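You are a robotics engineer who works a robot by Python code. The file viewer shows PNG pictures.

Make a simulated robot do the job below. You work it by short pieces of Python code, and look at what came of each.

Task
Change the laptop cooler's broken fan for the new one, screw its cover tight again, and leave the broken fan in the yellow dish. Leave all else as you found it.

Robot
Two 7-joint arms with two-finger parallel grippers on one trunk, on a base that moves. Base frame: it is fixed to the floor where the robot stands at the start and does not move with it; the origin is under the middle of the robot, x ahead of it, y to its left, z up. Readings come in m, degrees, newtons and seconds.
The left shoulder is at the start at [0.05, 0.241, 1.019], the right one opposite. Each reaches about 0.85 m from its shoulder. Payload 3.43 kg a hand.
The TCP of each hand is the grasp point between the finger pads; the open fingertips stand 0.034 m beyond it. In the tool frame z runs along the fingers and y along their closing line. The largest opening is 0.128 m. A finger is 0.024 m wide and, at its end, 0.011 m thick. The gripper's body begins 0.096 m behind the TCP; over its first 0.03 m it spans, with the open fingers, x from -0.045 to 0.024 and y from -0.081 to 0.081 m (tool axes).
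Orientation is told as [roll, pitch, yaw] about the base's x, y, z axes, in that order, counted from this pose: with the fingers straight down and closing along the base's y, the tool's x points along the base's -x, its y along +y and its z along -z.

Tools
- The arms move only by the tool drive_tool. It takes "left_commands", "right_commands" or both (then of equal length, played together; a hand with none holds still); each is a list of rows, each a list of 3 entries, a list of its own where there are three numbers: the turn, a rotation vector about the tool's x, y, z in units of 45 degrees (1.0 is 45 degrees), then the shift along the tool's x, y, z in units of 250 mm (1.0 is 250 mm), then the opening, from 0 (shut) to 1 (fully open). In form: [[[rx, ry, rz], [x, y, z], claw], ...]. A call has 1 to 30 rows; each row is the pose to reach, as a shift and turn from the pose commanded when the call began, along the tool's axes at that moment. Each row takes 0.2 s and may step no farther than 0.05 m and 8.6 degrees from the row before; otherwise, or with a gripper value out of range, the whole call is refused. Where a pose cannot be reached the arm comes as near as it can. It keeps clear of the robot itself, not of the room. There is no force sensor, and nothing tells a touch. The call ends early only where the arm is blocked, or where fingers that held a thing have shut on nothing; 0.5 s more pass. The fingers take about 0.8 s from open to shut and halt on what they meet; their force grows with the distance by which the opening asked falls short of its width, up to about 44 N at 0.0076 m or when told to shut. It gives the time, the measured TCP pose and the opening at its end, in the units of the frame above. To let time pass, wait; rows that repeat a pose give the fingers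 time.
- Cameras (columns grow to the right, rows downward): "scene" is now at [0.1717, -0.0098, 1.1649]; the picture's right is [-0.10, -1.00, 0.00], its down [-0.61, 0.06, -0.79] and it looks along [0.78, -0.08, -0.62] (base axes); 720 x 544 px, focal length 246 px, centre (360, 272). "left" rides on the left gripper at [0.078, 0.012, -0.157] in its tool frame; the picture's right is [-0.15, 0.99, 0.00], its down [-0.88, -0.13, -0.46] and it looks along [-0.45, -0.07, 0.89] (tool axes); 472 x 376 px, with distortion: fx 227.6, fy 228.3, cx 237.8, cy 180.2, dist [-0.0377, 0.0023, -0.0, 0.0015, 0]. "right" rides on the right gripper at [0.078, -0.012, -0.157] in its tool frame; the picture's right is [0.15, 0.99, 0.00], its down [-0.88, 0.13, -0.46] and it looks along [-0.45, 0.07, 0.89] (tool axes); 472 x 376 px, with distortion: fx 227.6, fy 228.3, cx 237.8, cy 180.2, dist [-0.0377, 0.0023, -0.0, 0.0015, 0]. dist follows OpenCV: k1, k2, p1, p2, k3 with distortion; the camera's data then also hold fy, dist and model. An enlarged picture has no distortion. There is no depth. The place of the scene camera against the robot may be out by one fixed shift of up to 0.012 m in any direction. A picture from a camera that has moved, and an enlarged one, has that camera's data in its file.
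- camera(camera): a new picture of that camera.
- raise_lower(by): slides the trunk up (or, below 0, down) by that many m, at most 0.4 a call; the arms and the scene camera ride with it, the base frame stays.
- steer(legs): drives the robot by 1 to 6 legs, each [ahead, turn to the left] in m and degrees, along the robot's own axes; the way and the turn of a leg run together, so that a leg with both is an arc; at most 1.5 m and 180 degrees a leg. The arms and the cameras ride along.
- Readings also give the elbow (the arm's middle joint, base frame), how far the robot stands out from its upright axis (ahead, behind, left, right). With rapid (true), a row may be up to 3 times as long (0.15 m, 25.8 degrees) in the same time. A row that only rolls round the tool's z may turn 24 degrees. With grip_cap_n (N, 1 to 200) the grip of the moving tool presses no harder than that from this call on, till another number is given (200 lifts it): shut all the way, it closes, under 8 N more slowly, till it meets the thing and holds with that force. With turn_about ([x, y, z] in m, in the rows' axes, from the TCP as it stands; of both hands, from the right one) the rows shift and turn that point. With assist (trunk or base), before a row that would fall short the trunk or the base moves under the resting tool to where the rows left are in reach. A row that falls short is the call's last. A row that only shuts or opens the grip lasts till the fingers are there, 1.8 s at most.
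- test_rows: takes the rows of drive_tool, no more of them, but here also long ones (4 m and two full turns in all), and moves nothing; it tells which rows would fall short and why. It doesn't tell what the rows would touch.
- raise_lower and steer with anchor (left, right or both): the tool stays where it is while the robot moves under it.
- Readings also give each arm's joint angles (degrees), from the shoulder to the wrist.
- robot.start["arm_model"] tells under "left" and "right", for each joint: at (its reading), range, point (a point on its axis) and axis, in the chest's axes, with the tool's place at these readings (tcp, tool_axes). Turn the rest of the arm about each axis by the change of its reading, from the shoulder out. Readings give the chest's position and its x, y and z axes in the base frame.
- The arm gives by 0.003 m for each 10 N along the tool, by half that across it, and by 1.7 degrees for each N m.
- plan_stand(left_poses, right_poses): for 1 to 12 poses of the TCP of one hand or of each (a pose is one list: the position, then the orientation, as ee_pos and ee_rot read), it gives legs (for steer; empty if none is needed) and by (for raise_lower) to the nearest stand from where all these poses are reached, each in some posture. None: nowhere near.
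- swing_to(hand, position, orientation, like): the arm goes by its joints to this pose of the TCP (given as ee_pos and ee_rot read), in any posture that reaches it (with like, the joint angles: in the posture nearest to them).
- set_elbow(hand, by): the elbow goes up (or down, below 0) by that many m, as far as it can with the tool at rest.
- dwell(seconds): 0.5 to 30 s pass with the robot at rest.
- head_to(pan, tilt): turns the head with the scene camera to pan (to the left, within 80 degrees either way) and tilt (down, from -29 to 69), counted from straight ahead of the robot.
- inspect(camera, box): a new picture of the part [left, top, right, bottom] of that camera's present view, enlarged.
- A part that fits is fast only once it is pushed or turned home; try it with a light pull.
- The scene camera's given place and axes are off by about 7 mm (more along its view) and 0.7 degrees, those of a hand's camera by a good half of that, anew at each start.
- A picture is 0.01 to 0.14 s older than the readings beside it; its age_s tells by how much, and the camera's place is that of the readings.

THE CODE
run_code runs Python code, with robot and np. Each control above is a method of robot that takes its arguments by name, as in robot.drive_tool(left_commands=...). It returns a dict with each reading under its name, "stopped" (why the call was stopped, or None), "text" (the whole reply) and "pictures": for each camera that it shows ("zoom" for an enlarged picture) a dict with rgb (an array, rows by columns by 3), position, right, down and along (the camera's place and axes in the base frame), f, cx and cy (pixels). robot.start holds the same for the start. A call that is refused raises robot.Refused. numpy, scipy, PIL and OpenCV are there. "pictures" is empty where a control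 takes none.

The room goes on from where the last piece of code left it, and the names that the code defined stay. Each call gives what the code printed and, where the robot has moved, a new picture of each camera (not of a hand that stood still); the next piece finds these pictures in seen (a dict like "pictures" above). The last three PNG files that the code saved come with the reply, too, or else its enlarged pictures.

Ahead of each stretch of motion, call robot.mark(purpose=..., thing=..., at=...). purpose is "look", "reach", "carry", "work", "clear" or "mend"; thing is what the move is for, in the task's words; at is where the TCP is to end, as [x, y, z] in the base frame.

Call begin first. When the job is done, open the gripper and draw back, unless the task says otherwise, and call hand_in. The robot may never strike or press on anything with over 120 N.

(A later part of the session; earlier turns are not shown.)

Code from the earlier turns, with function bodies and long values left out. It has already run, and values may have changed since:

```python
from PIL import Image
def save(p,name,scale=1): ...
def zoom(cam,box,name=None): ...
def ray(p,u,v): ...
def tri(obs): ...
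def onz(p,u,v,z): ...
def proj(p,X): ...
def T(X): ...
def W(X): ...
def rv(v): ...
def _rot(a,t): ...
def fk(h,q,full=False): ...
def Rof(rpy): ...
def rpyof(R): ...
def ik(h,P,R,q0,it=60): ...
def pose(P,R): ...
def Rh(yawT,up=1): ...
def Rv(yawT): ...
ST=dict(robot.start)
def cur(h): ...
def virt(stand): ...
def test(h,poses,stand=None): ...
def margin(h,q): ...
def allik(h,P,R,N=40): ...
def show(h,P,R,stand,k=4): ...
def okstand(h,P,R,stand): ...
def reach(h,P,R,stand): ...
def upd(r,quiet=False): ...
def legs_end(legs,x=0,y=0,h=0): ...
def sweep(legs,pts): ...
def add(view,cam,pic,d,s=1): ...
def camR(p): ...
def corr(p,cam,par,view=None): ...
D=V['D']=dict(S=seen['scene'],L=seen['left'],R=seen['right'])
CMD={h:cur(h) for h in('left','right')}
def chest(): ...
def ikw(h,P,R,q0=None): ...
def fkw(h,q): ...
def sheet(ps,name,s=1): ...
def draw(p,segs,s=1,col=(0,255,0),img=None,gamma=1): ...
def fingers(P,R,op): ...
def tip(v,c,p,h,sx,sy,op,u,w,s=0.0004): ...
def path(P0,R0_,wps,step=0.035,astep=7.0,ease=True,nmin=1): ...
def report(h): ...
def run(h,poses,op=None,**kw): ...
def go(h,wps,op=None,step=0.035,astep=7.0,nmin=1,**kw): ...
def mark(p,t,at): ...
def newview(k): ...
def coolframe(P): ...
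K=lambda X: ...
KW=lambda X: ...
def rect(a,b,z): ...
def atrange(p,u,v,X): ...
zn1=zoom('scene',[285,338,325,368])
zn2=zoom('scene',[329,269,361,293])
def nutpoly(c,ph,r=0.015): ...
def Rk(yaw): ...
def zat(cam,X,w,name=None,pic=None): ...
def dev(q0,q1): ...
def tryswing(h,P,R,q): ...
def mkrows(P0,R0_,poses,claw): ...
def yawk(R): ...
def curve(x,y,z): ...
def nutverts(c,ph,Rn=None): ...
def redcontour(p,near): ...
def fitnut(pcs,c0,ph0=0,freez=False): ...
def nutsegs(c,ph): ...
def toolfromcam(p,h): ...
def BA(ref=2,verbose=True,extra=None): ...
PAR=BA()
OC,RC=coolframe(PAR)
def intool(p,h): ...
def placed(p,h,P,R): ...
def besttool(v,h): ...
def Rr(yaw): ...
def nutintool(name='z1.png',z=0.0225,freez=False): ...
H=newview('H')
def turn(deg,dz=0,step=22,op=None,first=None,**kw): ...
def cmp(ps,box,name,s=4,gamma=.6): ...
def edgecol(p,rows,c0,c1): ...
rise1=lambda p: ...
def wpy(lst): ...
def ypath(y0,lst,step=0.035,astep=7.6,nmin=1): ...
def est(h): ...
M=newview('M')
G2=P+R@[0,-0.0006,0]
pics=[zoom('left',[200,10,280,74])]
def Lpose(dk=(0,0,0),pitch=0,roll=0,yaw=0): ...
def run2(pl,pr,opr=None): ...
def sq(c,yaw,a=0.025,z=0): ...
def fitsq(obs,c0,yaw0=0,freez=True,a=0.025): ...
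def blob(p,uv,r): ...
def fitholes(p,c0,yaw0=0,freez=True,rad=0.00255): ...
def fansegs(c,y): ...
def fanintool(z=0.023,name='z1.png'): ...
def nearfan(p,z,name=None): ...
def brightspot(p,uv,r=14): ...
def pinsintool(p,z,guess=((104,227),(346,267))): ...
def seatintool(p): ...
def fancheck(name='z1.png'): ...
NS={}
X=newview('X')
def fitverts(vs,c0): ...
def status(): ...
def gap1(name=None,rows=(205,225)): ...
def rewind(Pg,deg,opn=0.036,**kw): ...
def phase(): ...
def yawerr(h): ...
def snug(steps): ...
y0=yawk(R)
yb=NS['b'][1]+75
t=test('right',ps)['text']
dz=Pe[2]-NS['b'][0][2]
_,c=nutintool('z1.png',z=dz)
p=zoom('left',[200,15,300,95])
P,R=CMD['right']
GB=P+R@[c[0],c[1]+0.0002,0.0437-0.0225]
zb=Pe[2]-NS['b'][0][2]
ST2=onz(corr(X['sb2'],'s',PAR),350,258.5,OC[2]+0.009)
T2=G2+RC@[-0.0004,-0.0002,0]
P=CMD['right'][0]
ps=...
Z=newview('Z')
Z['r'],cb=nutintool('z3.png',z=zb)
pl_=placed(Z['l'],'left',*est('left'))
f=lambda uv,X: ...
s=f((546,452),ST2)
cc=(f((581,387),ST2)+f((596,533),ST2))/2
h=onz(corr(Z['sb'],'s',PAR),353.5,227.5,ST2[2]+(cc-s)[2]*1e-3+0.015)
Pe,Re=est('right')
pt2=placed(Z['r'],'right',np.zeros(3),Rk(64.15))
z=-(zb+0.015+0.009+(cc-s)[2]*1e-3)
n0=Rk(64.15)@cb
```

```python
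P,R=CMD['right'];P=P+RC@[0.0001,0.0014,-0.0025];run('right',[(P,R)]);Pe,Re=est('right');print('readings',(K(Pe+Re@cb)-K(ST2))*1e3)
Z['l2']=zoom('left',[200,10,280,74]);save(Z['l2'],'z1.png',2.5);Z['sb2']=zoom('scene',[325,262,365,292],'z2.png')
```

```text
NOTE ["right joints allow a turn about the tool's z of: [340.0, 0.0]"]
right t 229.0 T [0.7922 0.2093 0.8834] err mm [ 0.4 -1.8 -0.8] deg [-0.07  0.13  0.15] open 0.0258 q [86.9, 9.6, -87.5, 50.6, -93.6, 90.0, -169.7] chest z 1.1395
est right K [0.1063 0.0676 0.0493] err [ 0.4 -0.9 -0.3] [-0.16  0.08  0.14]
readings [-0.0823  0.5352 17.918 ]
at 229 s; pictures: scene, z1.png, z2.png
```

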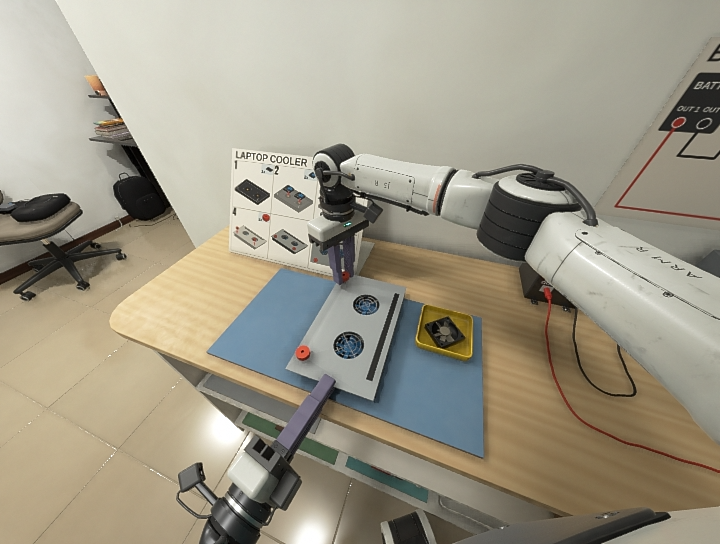

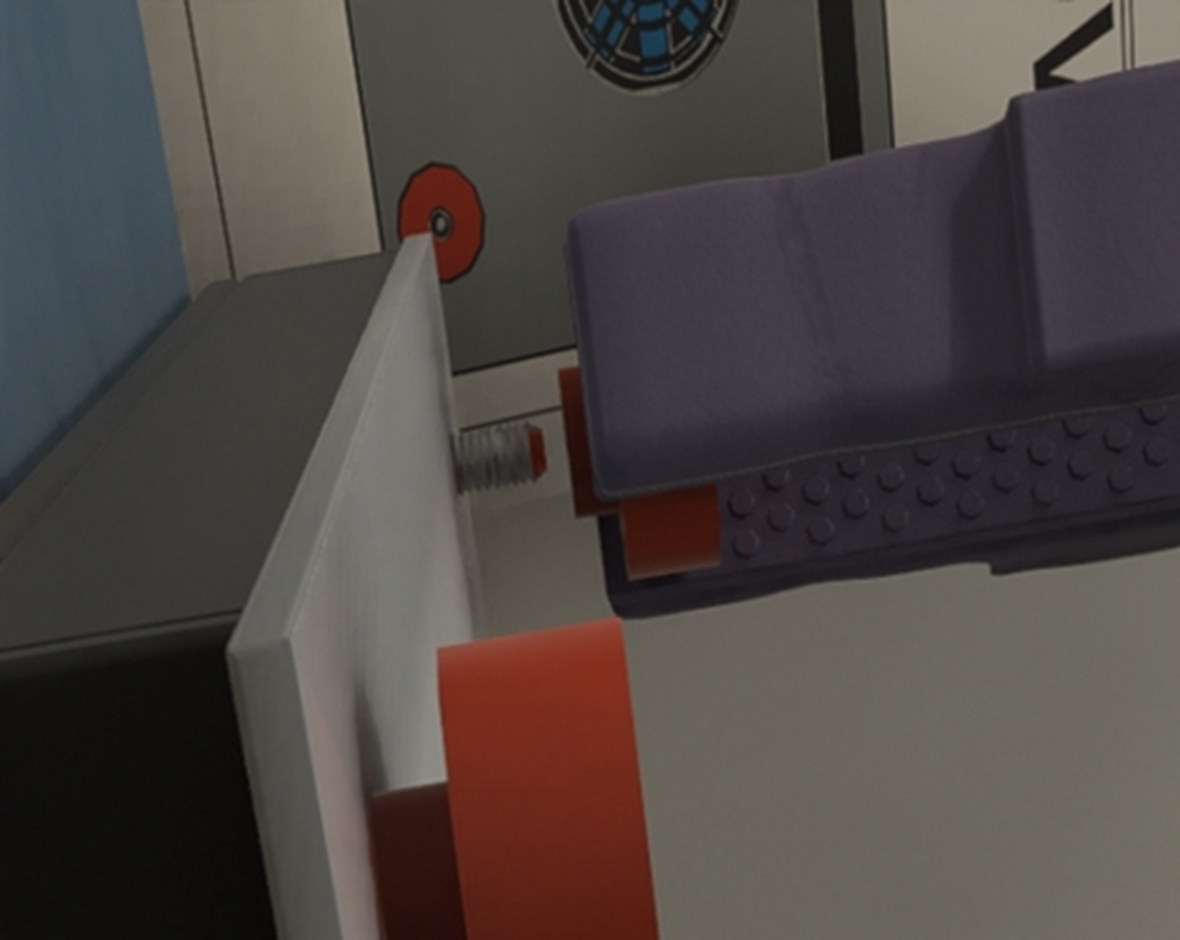

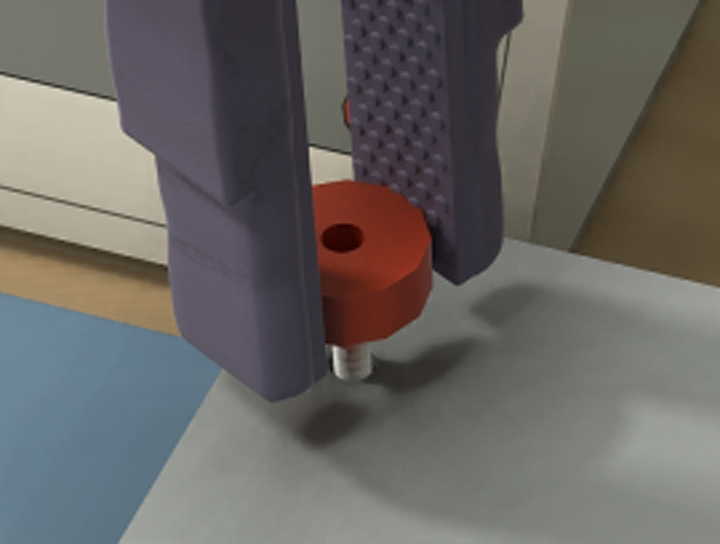

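```python
h=onz(corr(Z['sb2'],'s',PAR),342,237.5,ST2[2]+0.0023+0.015);print('scene',(K(h)-K(ST2))*1e3)
P,R=CMD['right'];P=P+RC@[0,-0.0004,0]
run('right',[(P-[0,0,z],R) for z in(0.001,0.0025,0.004,0.006,0.008)]);est('right')
def gap2(name=None):
    p=zoom('left',[200,10,280,74])
    if name: Image.fromarray(draw(p,[],2.5,gamma=.7)).save(name)
    return p
def collar2(p):
    im=np.asarray(p['rgb']).astype(float)[160:168,176:240];d=(im[...,0]-im[...,1])/(im[...,0]+im[...,1]+10);out=[]
    for r in d:
        thr=0.18;i=np.argmax(r>thr);out.append(176+i-1+(thr-r[i-1])/(r[i]-r[i-1]+1e-9))
    return np.median(out)
g2=lambda p:(collar2(p)-collar2(Z['l']))/3.8+13.45
print(g2(Z['l2']),g2(M['l']),[round(g2(p),2) for p in pics])
p=gap2('z1.png');print('GAP',g2(p));_,cb=nutintool('z3.png',z=zb)
```

```text
scene [ 0.1862  0.4349 17.3   ]
NOTE ["right joints allow a turn about the tool's z of: [340.0, 0.0]"]
right t 230.7 T [0.7926 0.2103 0.8754] err mm [ 0.8 -0.4 -0.8] deg [-0.34  0.05  0.15] open 0.0258 q [86.2, 9.7, -87.8, 50.8, -94.0, 89.2, -169.5] chest z 1.1395
est right K [0.1063 0.0675 0.0403] err [ 0.4 -0.6 -1.3] [-0.26 -0.05  0.14]
11.296620878605362 -1.6664365713012828 [np.float64(-1.67), np.float64(-1.68), np.float64(-0.86), np.float64(0.19)]
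GAP 2.903053739021246
nut in tool mm [ 1.01 -0.27 22.38] phase 14.6 0.72
at 231 s; pictures: scene, right, z1.png, z3.png
```

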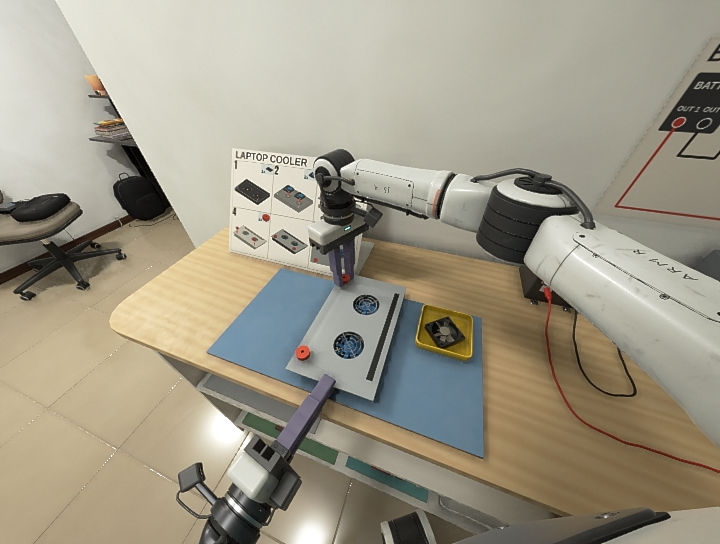

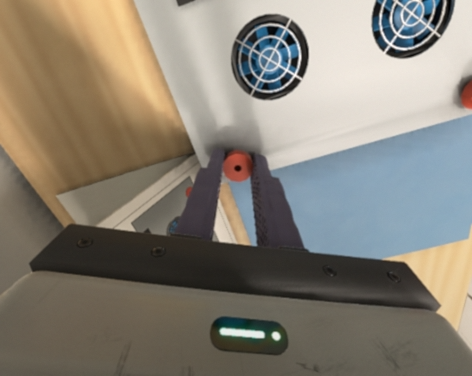

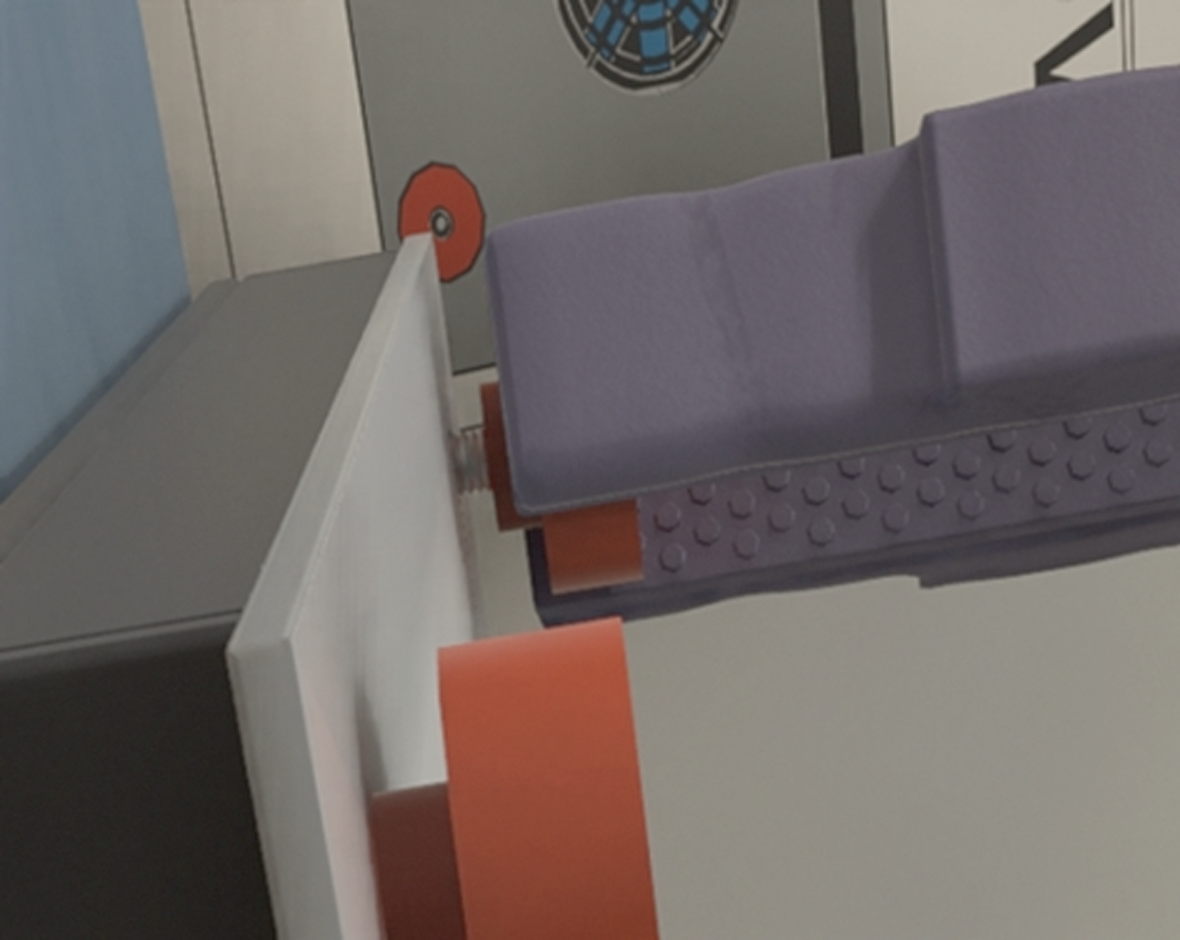

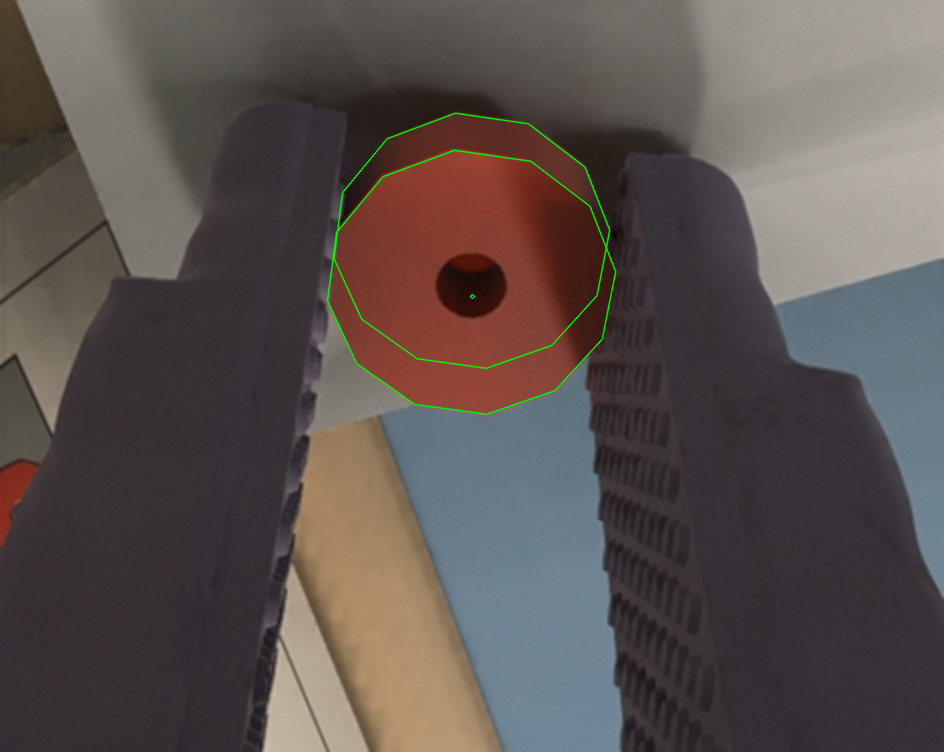

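```python
P,R=CMD['right'];ecc=np.array([0.0009,0,0]);AX=P+R@ecc;print(K(AX),K(G2))
mark('work',"cover's far thumb nut",G2)
aa=np.r_[10,np.linspace(10,330,16)[1:]]
ps=[]
for a in aa:
    Ra=R@rv([0,0,np.radians(a)]);ps.append((AX-Ra@ecc-[0,0,0.0013*a/330],Ra))
run('right',ps);pics2=[gap2()];nutintool(None);print(yawerr('right'))
T2=AX.copy();T2[2]=G2[2]
rewind(T2+[0,0,0.0028],330);nutintool(None);turn(-330,-0.0012,first=[10]);pics2.append(gap2());nutintool(None);print(yawerr('right'))
cmp([p]+pics2,[150,110,270,250],'z1.png',4,.7)
```

```text
[0.1055 0.0673 0.0416] [0.1062 0.0673 0.0386]
NOTE ["right joints allow a turn about the tool's z of: [10.0, -330.0]"]
right t 234.4 T [0.7914 0.2095 0.8738] err mm [ 0.1 -1.2 -1.1] deg [ 0.11 -0.21 -0.35] open 0.0258 q [83.2, 9.8, -81.4, 51.7, -100.0, 91.8, 161.1] chest z 1.1395
nut in tool mm [ 0.87 -0.2  22.5 ] phase 13.9 0.72
-0.38202815024299674
NOTE ["right joints allow a turn about the tool's z of: [340.0, 0.0]"]
right t 238.4 T [0.7917 0.2095 0.8767] err mm [ 0.3 -0.3  0.7] deg [-0.02  0.22  0.05] open 0.0254 q [86.7, 10.2, -88.8, 51.6, -92.9, 88.7, -169.2] chest z 1.1395
nut in tool mm [ 0.71 -0.53 22.5 ] phase -6.7 0.48
NOTE ["right joints allow a turn about the tool's z of: [10.0, -330.0]"]
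right t 242.1 T [0.7922 0.2078 0.8754] err mm [ 0.8 -2.   0.6] deg [-0.01  0.09 -0.25] open 0.0254 q [84.3, 10.0, -83.6, 51.6, -97.7, 91.0, 161.0] chest z 1.1395
nut in tool mm [ 0.68 -0.31 22.5 ] phase -8.9 0.61
-0.24429656040822476
at 242 s; pictures: scene, right, z1.png
```

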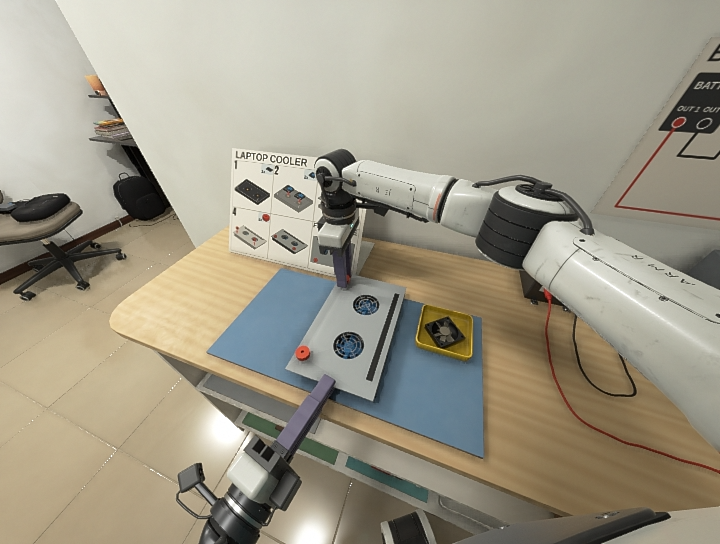

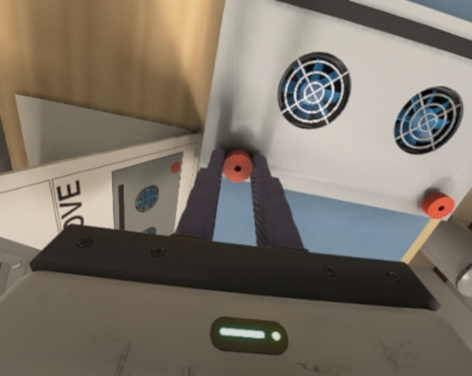

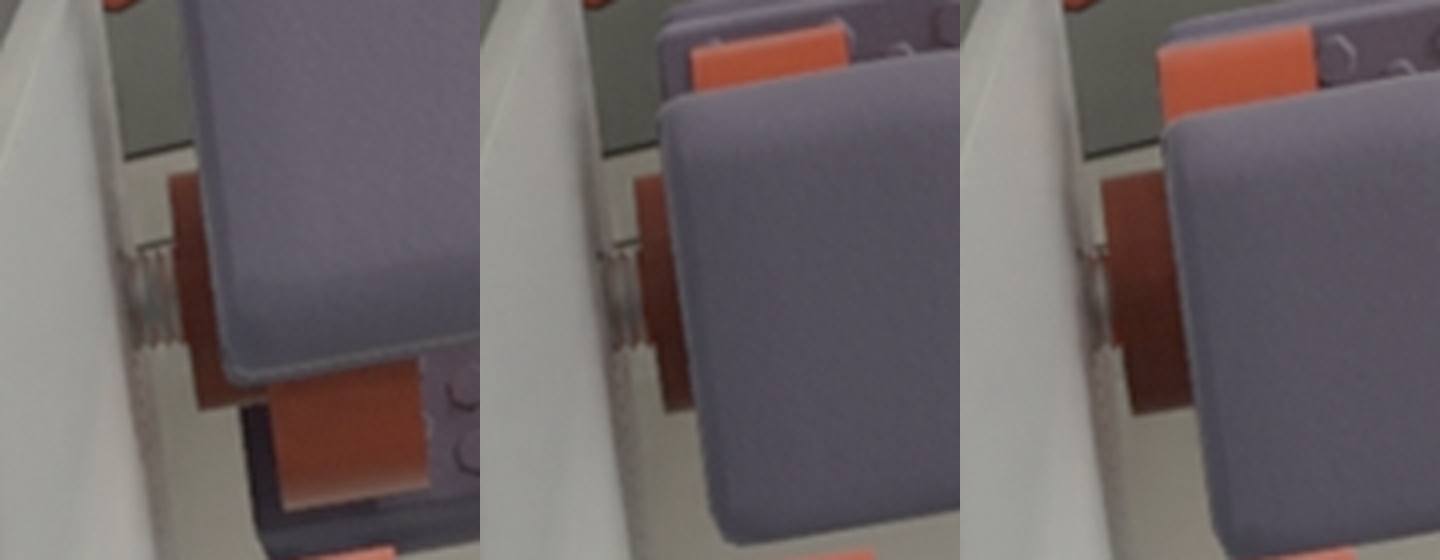

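```python
rewind(T2+[0,0,0.001],330);nutintool(None);turn(-330,-0.001,first=[10]);pics2.append(gap2());nutintool(None);print(yawerr('right'))
rewind(T2+[0,0,0.0004],330);nutintool(None);turn(-330,-0.0008,first=[10]);pics2.append(gap2());nutintool(None);print(yawerr('right'))
cmp(pics2[1:],[150,110,270,250],'z1.png',4,.7);est('left')
```

```text
NOTE ["right joints allow a turn about the tool's z of: [340.0, 0.0]"]
right t 246.4 T [0.7913 0.2083 0.8757] err mm [-0.1 -1.5  1.5] deg [ 0.16 -0.09  0.15] open 0.0241 q [86.8, 10.6, -89.5, 52.4, -92.5, 88.0, -168.7] chest z 1.1395
nut in tool mm [ 0.01 -0.3  22.5 ] phase -9.0 0.53
NOTE ["right joints allow a turn about the tool's z of: [10.0, -330.0]"]
right t 250.0 T [0.7919 0.2086 0.8734] err mm [ 0.5 -1.2  0.2] deg [-0.11  0.08 -0.05] open 0.0241 q [84.0, 10.0, -83.5, 51.8, -98.2, 90.9, 161.0] chest z 1.1397
nut in tool mm [-0.02 -0.34 22.5 ] phase -8.6 0.53
-0.042269970060245465
NOTE ["right joints allow a turn about the tool's z of: [340.0, 0.0]"]
right t 254.6 T [0.7917 0.2085 0.8739] err mm [ 0.3 -1.3  0.3] deg [ 0.2  -0.22  0.15] open 0.0255 q [86.8, 10.5, -89.5, 52.4, -92.6, 87.9, -168.7] chest z 1.1397
nut in tool mm [ 0.08 -0.36 22.5 ] phase -9.0 0.57
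NOTE ["right joints allow a turn about the tool's z of: [10.0, -330.0]"]
right t 258.3 T [0.792  0.2086 0.873 ] err mm [ 0.6 -1.3  0.2] deg [-0.09 -0.22 -0.25] open 0.0253 q [83.5, 10.2, -82.6, 52.1, -99.1, 91.1, 161.2] chest z 1.1398
nut in tool mm [ 0.04 -0.28 22.5 ] phase -9.3 0.64
-0.2604487080753052
est left K [-0.1624  0.0051  0.    ] err [-0.7  0.7  0.5] [-0.06 -0.02 -0.21]
at 258 s; pictures: scene, z1.png
```

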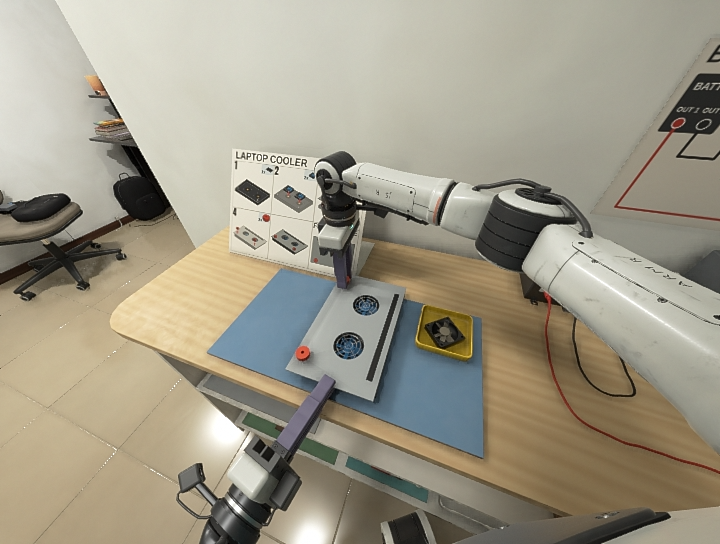

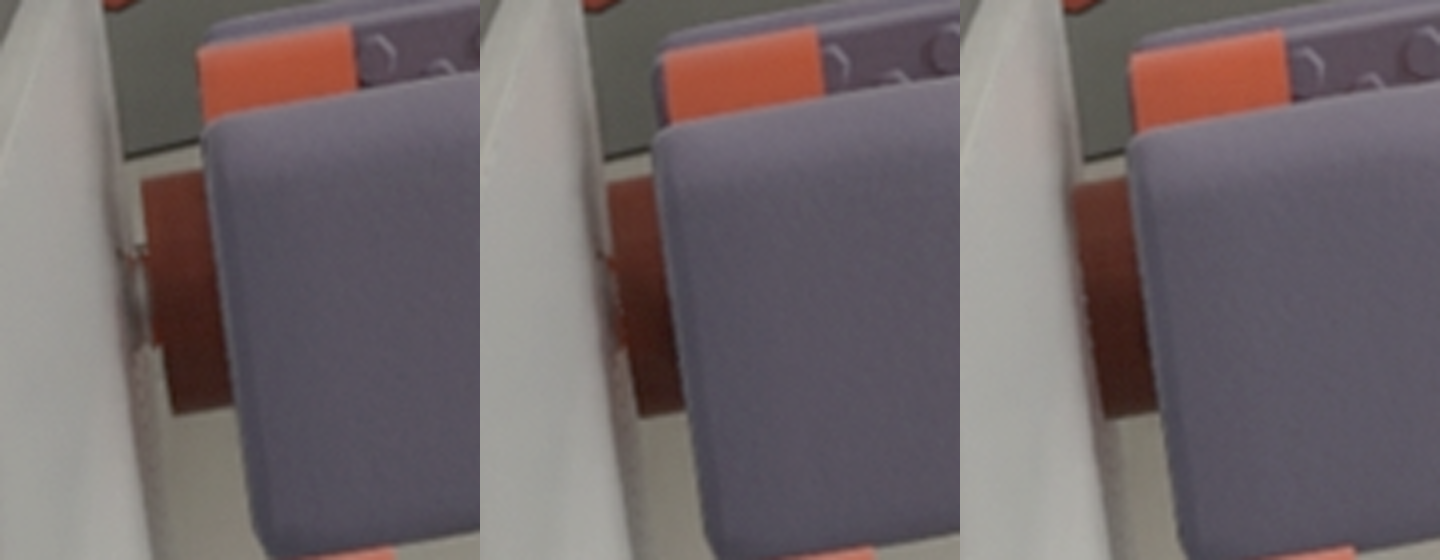

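```python
rewind(T2+[0,0,-0.0008],306);nutintool(None);print(yawerr('right'))
def snug(steps,lim=0.82):
    ph0=phase();yl=yawerr('left');tot=0
    for a in steps:
        turn(-a,0,step=18 if a>60 else 8);tot+=a;ph=phase();d=(ph-ph0+9)%30-9;ph0=ph;dl=yawerr('left')-yl;dr=yawerr('right')
        print('STEP',tot,'phase',round(ph%30,1),'slip',round(d,1),'left yaw',round(dl,2),'right yaw',round(dr,2))
        if d>12 or abs(dl)>0.25 or dr>lim: break
snug([140,50,40,22,22,22])
gap2('z2.png');status();nutintool();zoom('scene',[270,265,440,405],'z3.png');
```

```text
NOTE ["right joints allow a turn about the tool's z of: [320.0, -20.0]"]
right t 262.4 T [0.7904 0.2088 0.8728] err mm [-1.  -1.1  0.4] deg [0.29 0.2  0.05] open 0.0249 q [86.3, 10.4, -89.0, 51.9, -92.8, 88.1, -145.0] chest z 1.1398
nut in tool mm [-0.6  -0.34 22.5 ] phase 14.7 0.52
-0.005491769474677086
NOTE ["right joints allow a turn about the tool's z of: [180.0, -160.0]"]
right t 264.4 T [0.7919 0.2096 0.8724] err mm [ 0.5 -0.3  0. ] deg [0.2  0.   0.15] open 0.024 q [85.6, 10.2, -87.5, 51.7, -94.5, 88.7, -5.2] chest z 1.1398
STEP 140 phase 20.5 slip 5.7 left yaw -0.2 right yaw 0.16
NOTE ["right joints allow a turn about the tool's z of: [130.0, -210.0]"]
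right t 266.2 T [0.7921 0.2092 0.8723] err mm [ 0.8 -0.6 -0.1] deg [ 0.11 -0.05  0.35] open 0.0242 q [85.2, 10.2, -86.7, 51.8, -95.3, 89.1, 44.6] chest z 1.1397
STEP 190 phase 22.2 slip 1.7 left yaw -0.2 right yaw 0.37
NOTE ["right joints allow a turn about the tool's z of: [90.0, -250.0]"]
right t 267.5 T [0.7914 0.2092 0.8732] err mm [ 0.  -0.6  0.8] deg [ 0.07 -0.18  0.55] open 0.0242 q [85.0, 10.2, -86.1, 52.0, -96.0, 89.4, 84.6] chest z 1.1397
STEP 230 phase 23.0 slip 0.8 left yaw -0.15 right yaw 0.54
NOTE ["right joints allow a turn about the tool's z of: [60.0, -280.0]"]
right t 268.4 T [0.7912 0.2092 0.8731] err mm [-0.2 -0.6  0.7] deg [ 0.04 -0.25  0.65] open 0.0242 q [84.8, 10.2, -85.7, 52.1, -96.5, 89.6, 106.6] chest z 1.1398
STEP 252 phase 24.0 slip 1.1 left yaw -0.15 right yaw 0.63
NOTE ["right joints allow a turn about the tool's z of: [40.0, -300.0]"]
right t 269.3 T [0.7914 0.2088 0.8731] err mm [-0.  -1.1  0.7] deg [ 0.02 -0.25  0.95] open 0.0242 q [84.5, 10.4, -85.1, 52.2, -96.9, 89.8, 128.2] chest z 1.1397
STEP 274 phase 24.2 slip 0.1 left yaw -0.2 right yaw 0.96
est right K [0.1053 0.0657 0.0378] err [-0.2 -1.5  0. ] [ 0.04 -0.21  0.96]
est left K [-0.1618  0.0044 -0.0008] err [ 0.  -0.1 -0.3] [-0.06 -0.03 -0.41]
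nut in tool mm [ 0.39 -0.29 22.5 ] phase -5.8 0.5
nut in tool mm [ 0.39 -0.29 22.5 ] phase -6.2 0.48
at 269 s; pictures: scene, right, z2.png, z1.png, z3.png
```

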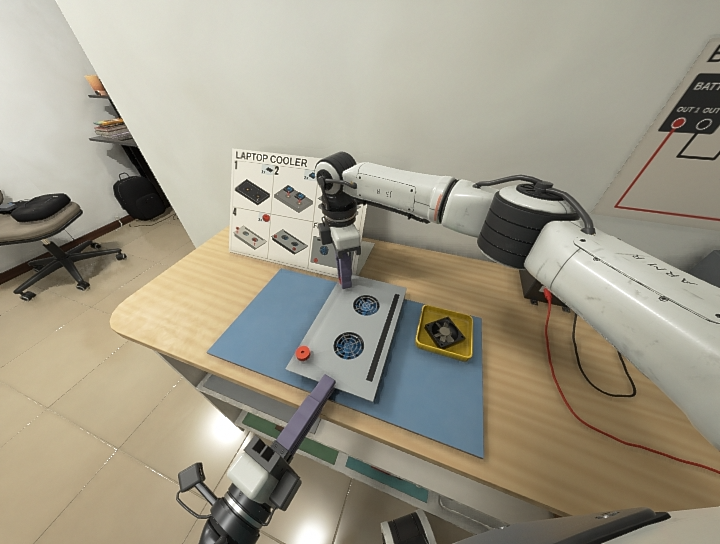

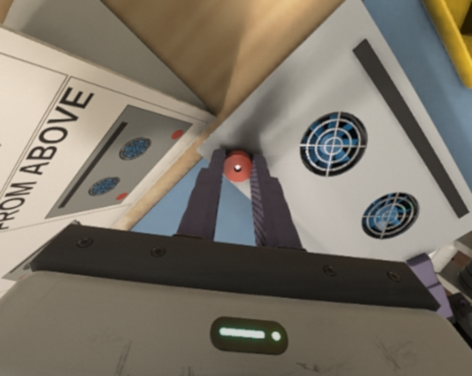

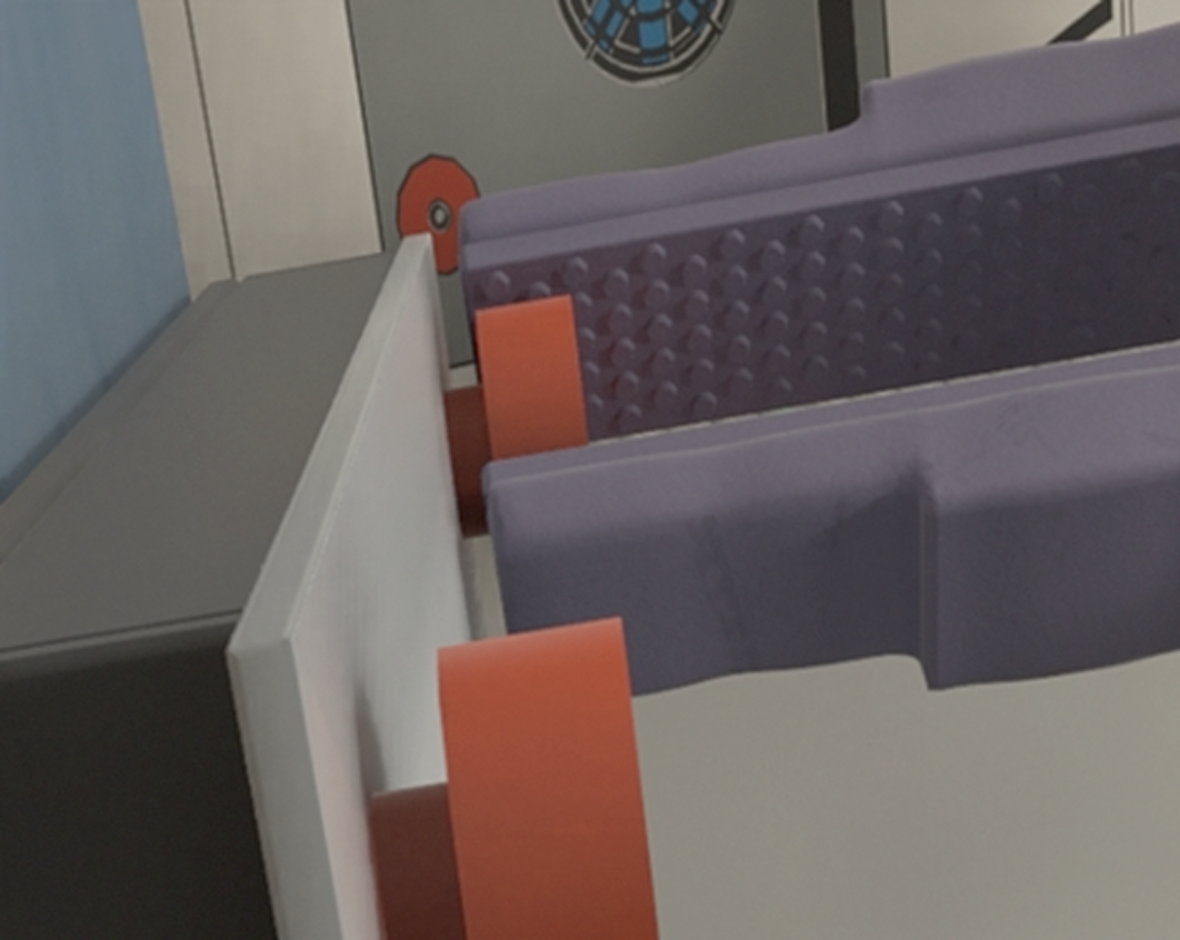

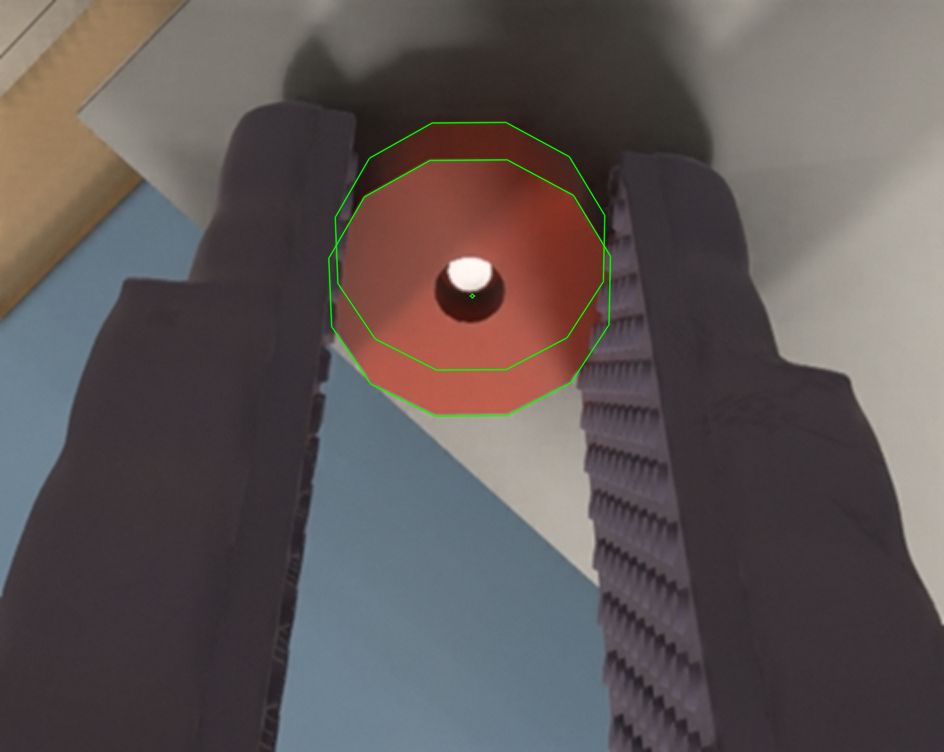

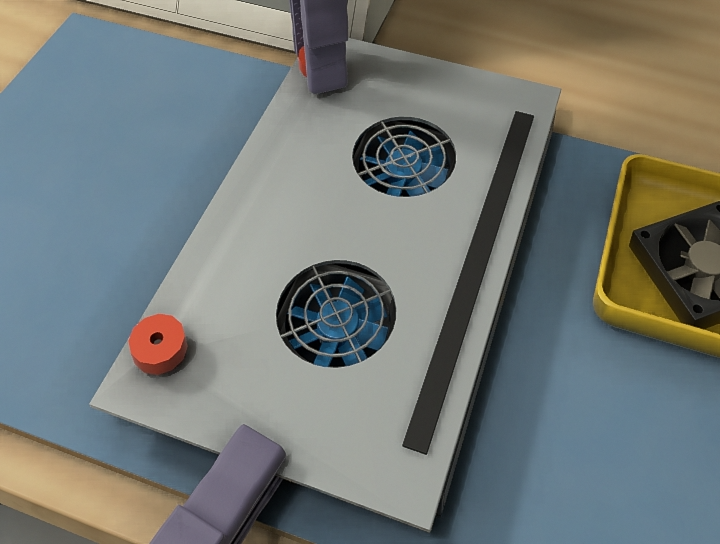

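```python
P,R=CMD['right'];y0=yawk(R);PL,RL_=CMD['left']
endR=W([0.70,0.03,1.02]);endL=W([0.45,0.28,0.90])
pr=[(P,R)]*3+ypath(y0,[(P+[0,0,0.025],y0),(P+[0,0,0.09]-0.02*RC[:,1]-0.01*RC[:,0],y0+8),(endR,y0+45)],step=[.012,.025,.03])
pl=[(PL,RL_)]*3+path(PL,RL_,[(PL-RL_[:,2]*0.022,RL_),(W([0.47,0.21,0.85]),Rh(-13)),(endL,Rh(-15))],step=0.017,nmin=len(pr)-3)
n=max(len(pl),len(pr));pl+=[pl[-1]]*(n-len(pl));pr+=[pr[-1]]*(n-len(pr))
pl=pl[3:];pr=pr[3:];n-=3
opl=[0.014 if T(p+r[:,2]*0.037)[0]>0.497 else None for p,r in pl];k=opl.count(None);opl=opl[:n-k]+list(np.linspace(0.014,0.07,k+1)[1:])
opr=[0.044]*3+list(np.linspace(0.05,0.10,n-3))
kw=dict(left_commands=mkrows(*CMD['left'],pl,[o/.128 for o in opl]),right_commands=mkrows(*CMD['right'],pr,[o/.128 for o in opr]))
t=robot.test_rows(**kw)['text'];print(n,t);print(np.c_[[T(p) for p,_ in pl],opl]);assert 'every' in t
mark('clear',"laptop cooler",endR)
upd(robot.drive_tool(left_commands=[[[0,0,0],[0,0,0],0.014/.128]],right_commands=[[[0,0,0],[0,0,0],0.044/.128]]),True);print(ST['left_opening'],ST['right_opening'],ST['stopped'])
assert ST['left_opening']>0.01 and ST['right_opening']>0.04
r=upd(robot.drive_tool(**kw),True);CMD['left']=pl[-1];CMD['right']=pr[-1];print(r['stopped']);report('left');report('right')
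fin=zoom('scene',[270,265,440,405]);sheet([D['s'],fin],'z1.png')
sheet([zn1,zn2,zoom('scene',[285,338,325,368]),zoom('scene',[329,269,361,293])],'z2.png');zoom('scene',[190,230,520,470],'z3.png');
```

```text
12 every row is in reach
[[0.5122 0.1516 0.8342 0.014 ]
 [0.5023 0.1545 0.8343 0.014 ]
 [0.4951 0.1624 0.8353 0.014 ]
 [0.4864 0.1754 0.8384 0.014 ]
 [0.4772 0.1926 0.8437 0.014 ]
 [0.4698 0.2104 0.8502 0.014 ]
 [0.4643 0.2266 0.8579 0.014 ]
 [0.4595 0.2413 0.867  0.0252]
 [0.4557 0.2538 0.8764 0.0364]
 [0.4531 0.2642 0.8851 0.0476]
 [0.4513 0.2726 0.8928 0.0588]
 [0.45   0.28   0.9    0.07  ]]
0.014 0.044 None
None
left t 273.9 T [0.4508 0.2793 0.8988] err mm [ 0.8 -0.7 -1.2] deg [0.22 0.05 0.3 ] open 0.0698 q [18.4, 80.3, -77.8, 131.1, -111.4, -36.6, 63.3] chest z 1.1395
right t 273.9 T [0.6997 0.0275 1.0208] err mm [-0.3 -2.5  0.8] deg [-0.08  0.15 -0.13] open 0.1001 q [101.5, 45.5, -82.3, 107.6, -77.2, 102.8, 106.4] chest z 1.1395
at 274 s; pictures: scene, right, left, z1.png, z2.png, z3.png
```

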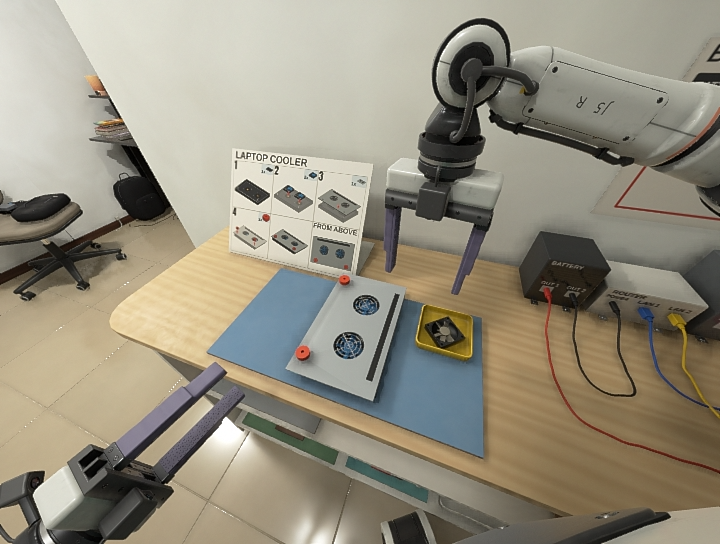

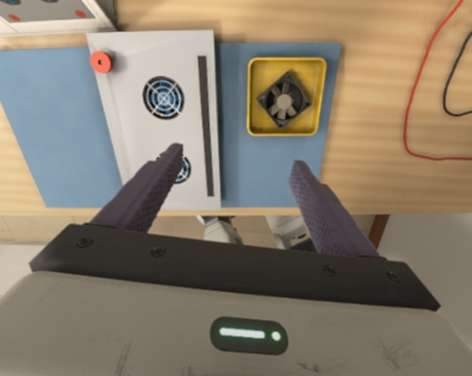

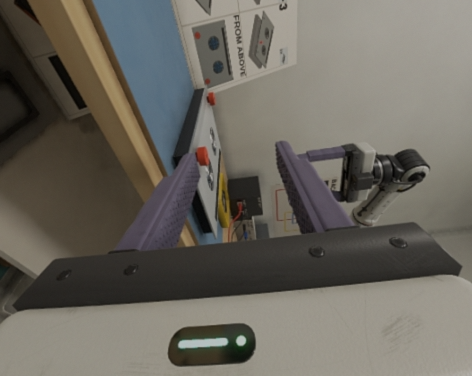

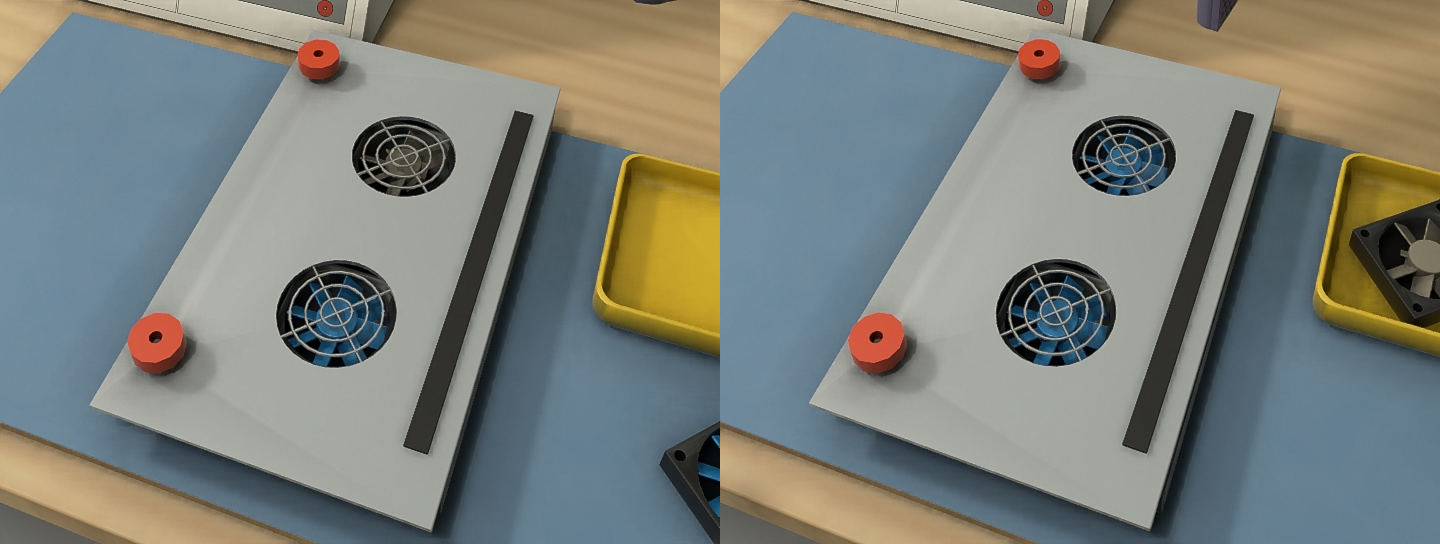

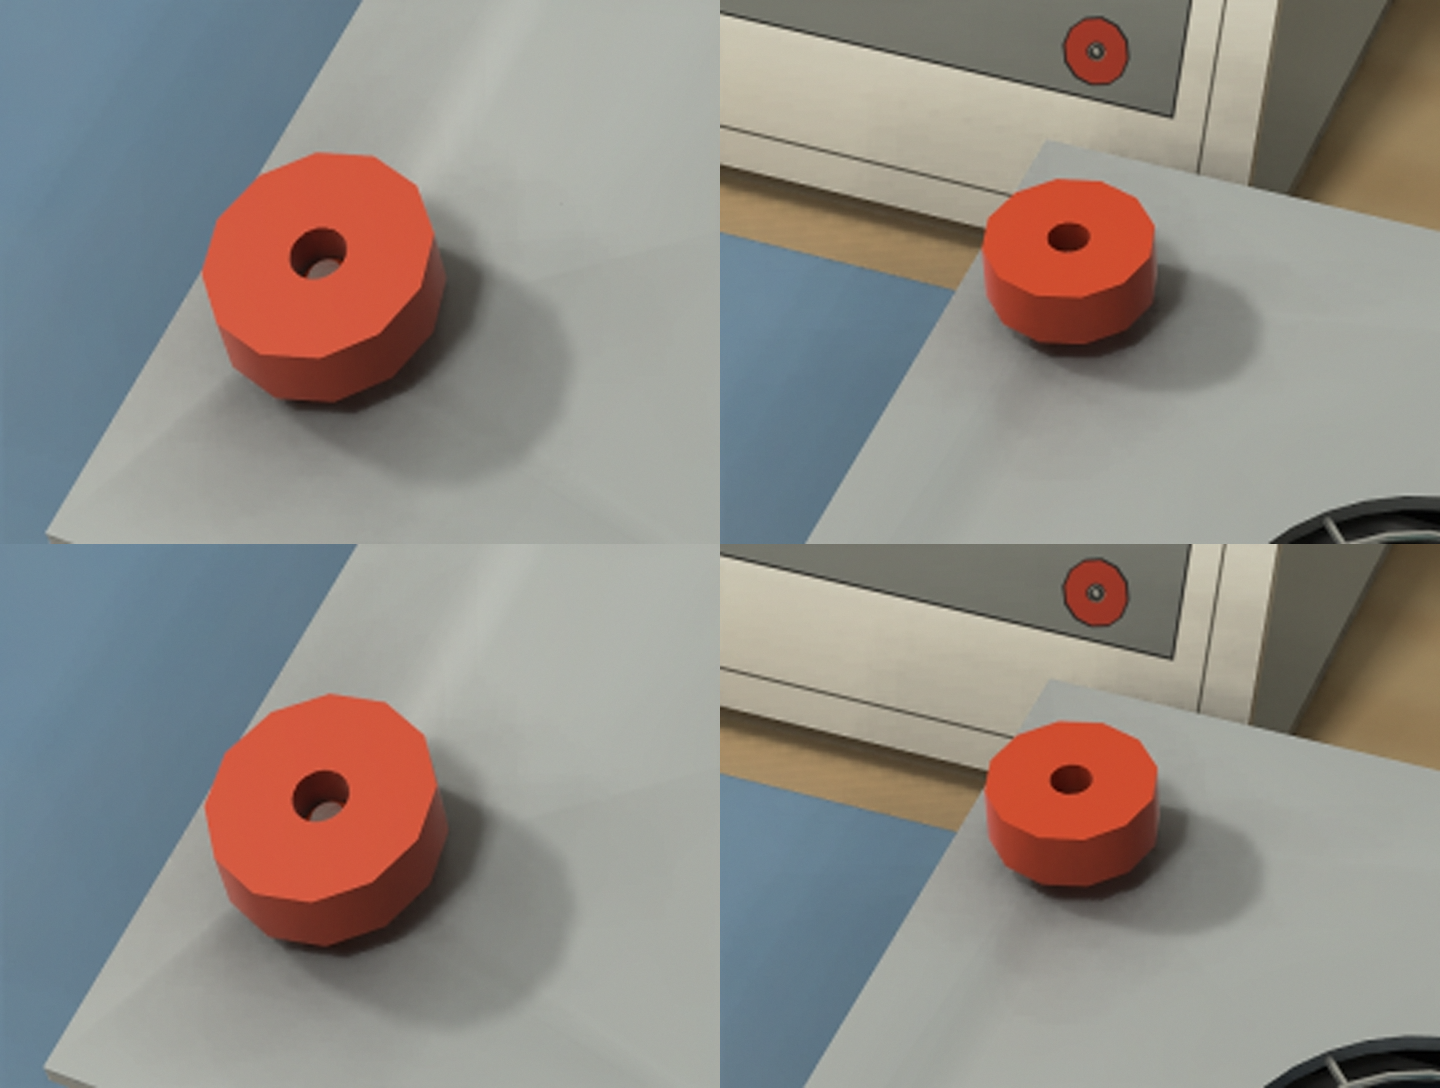

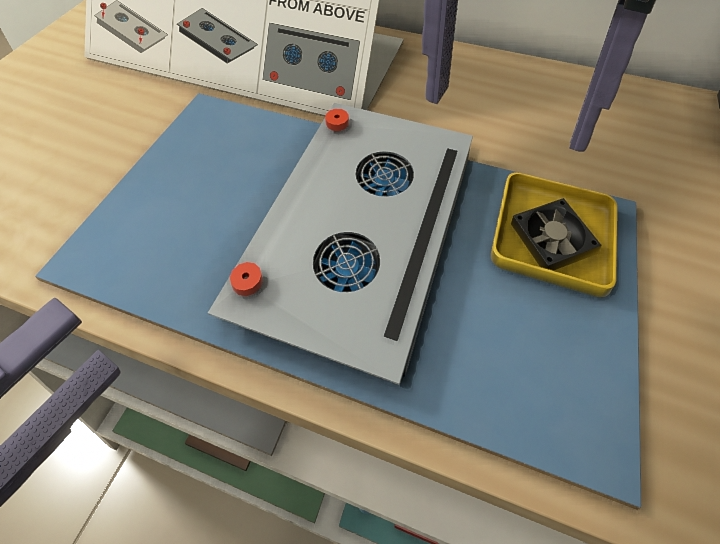

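Request:
hand_in()

```text
Handed in.
```

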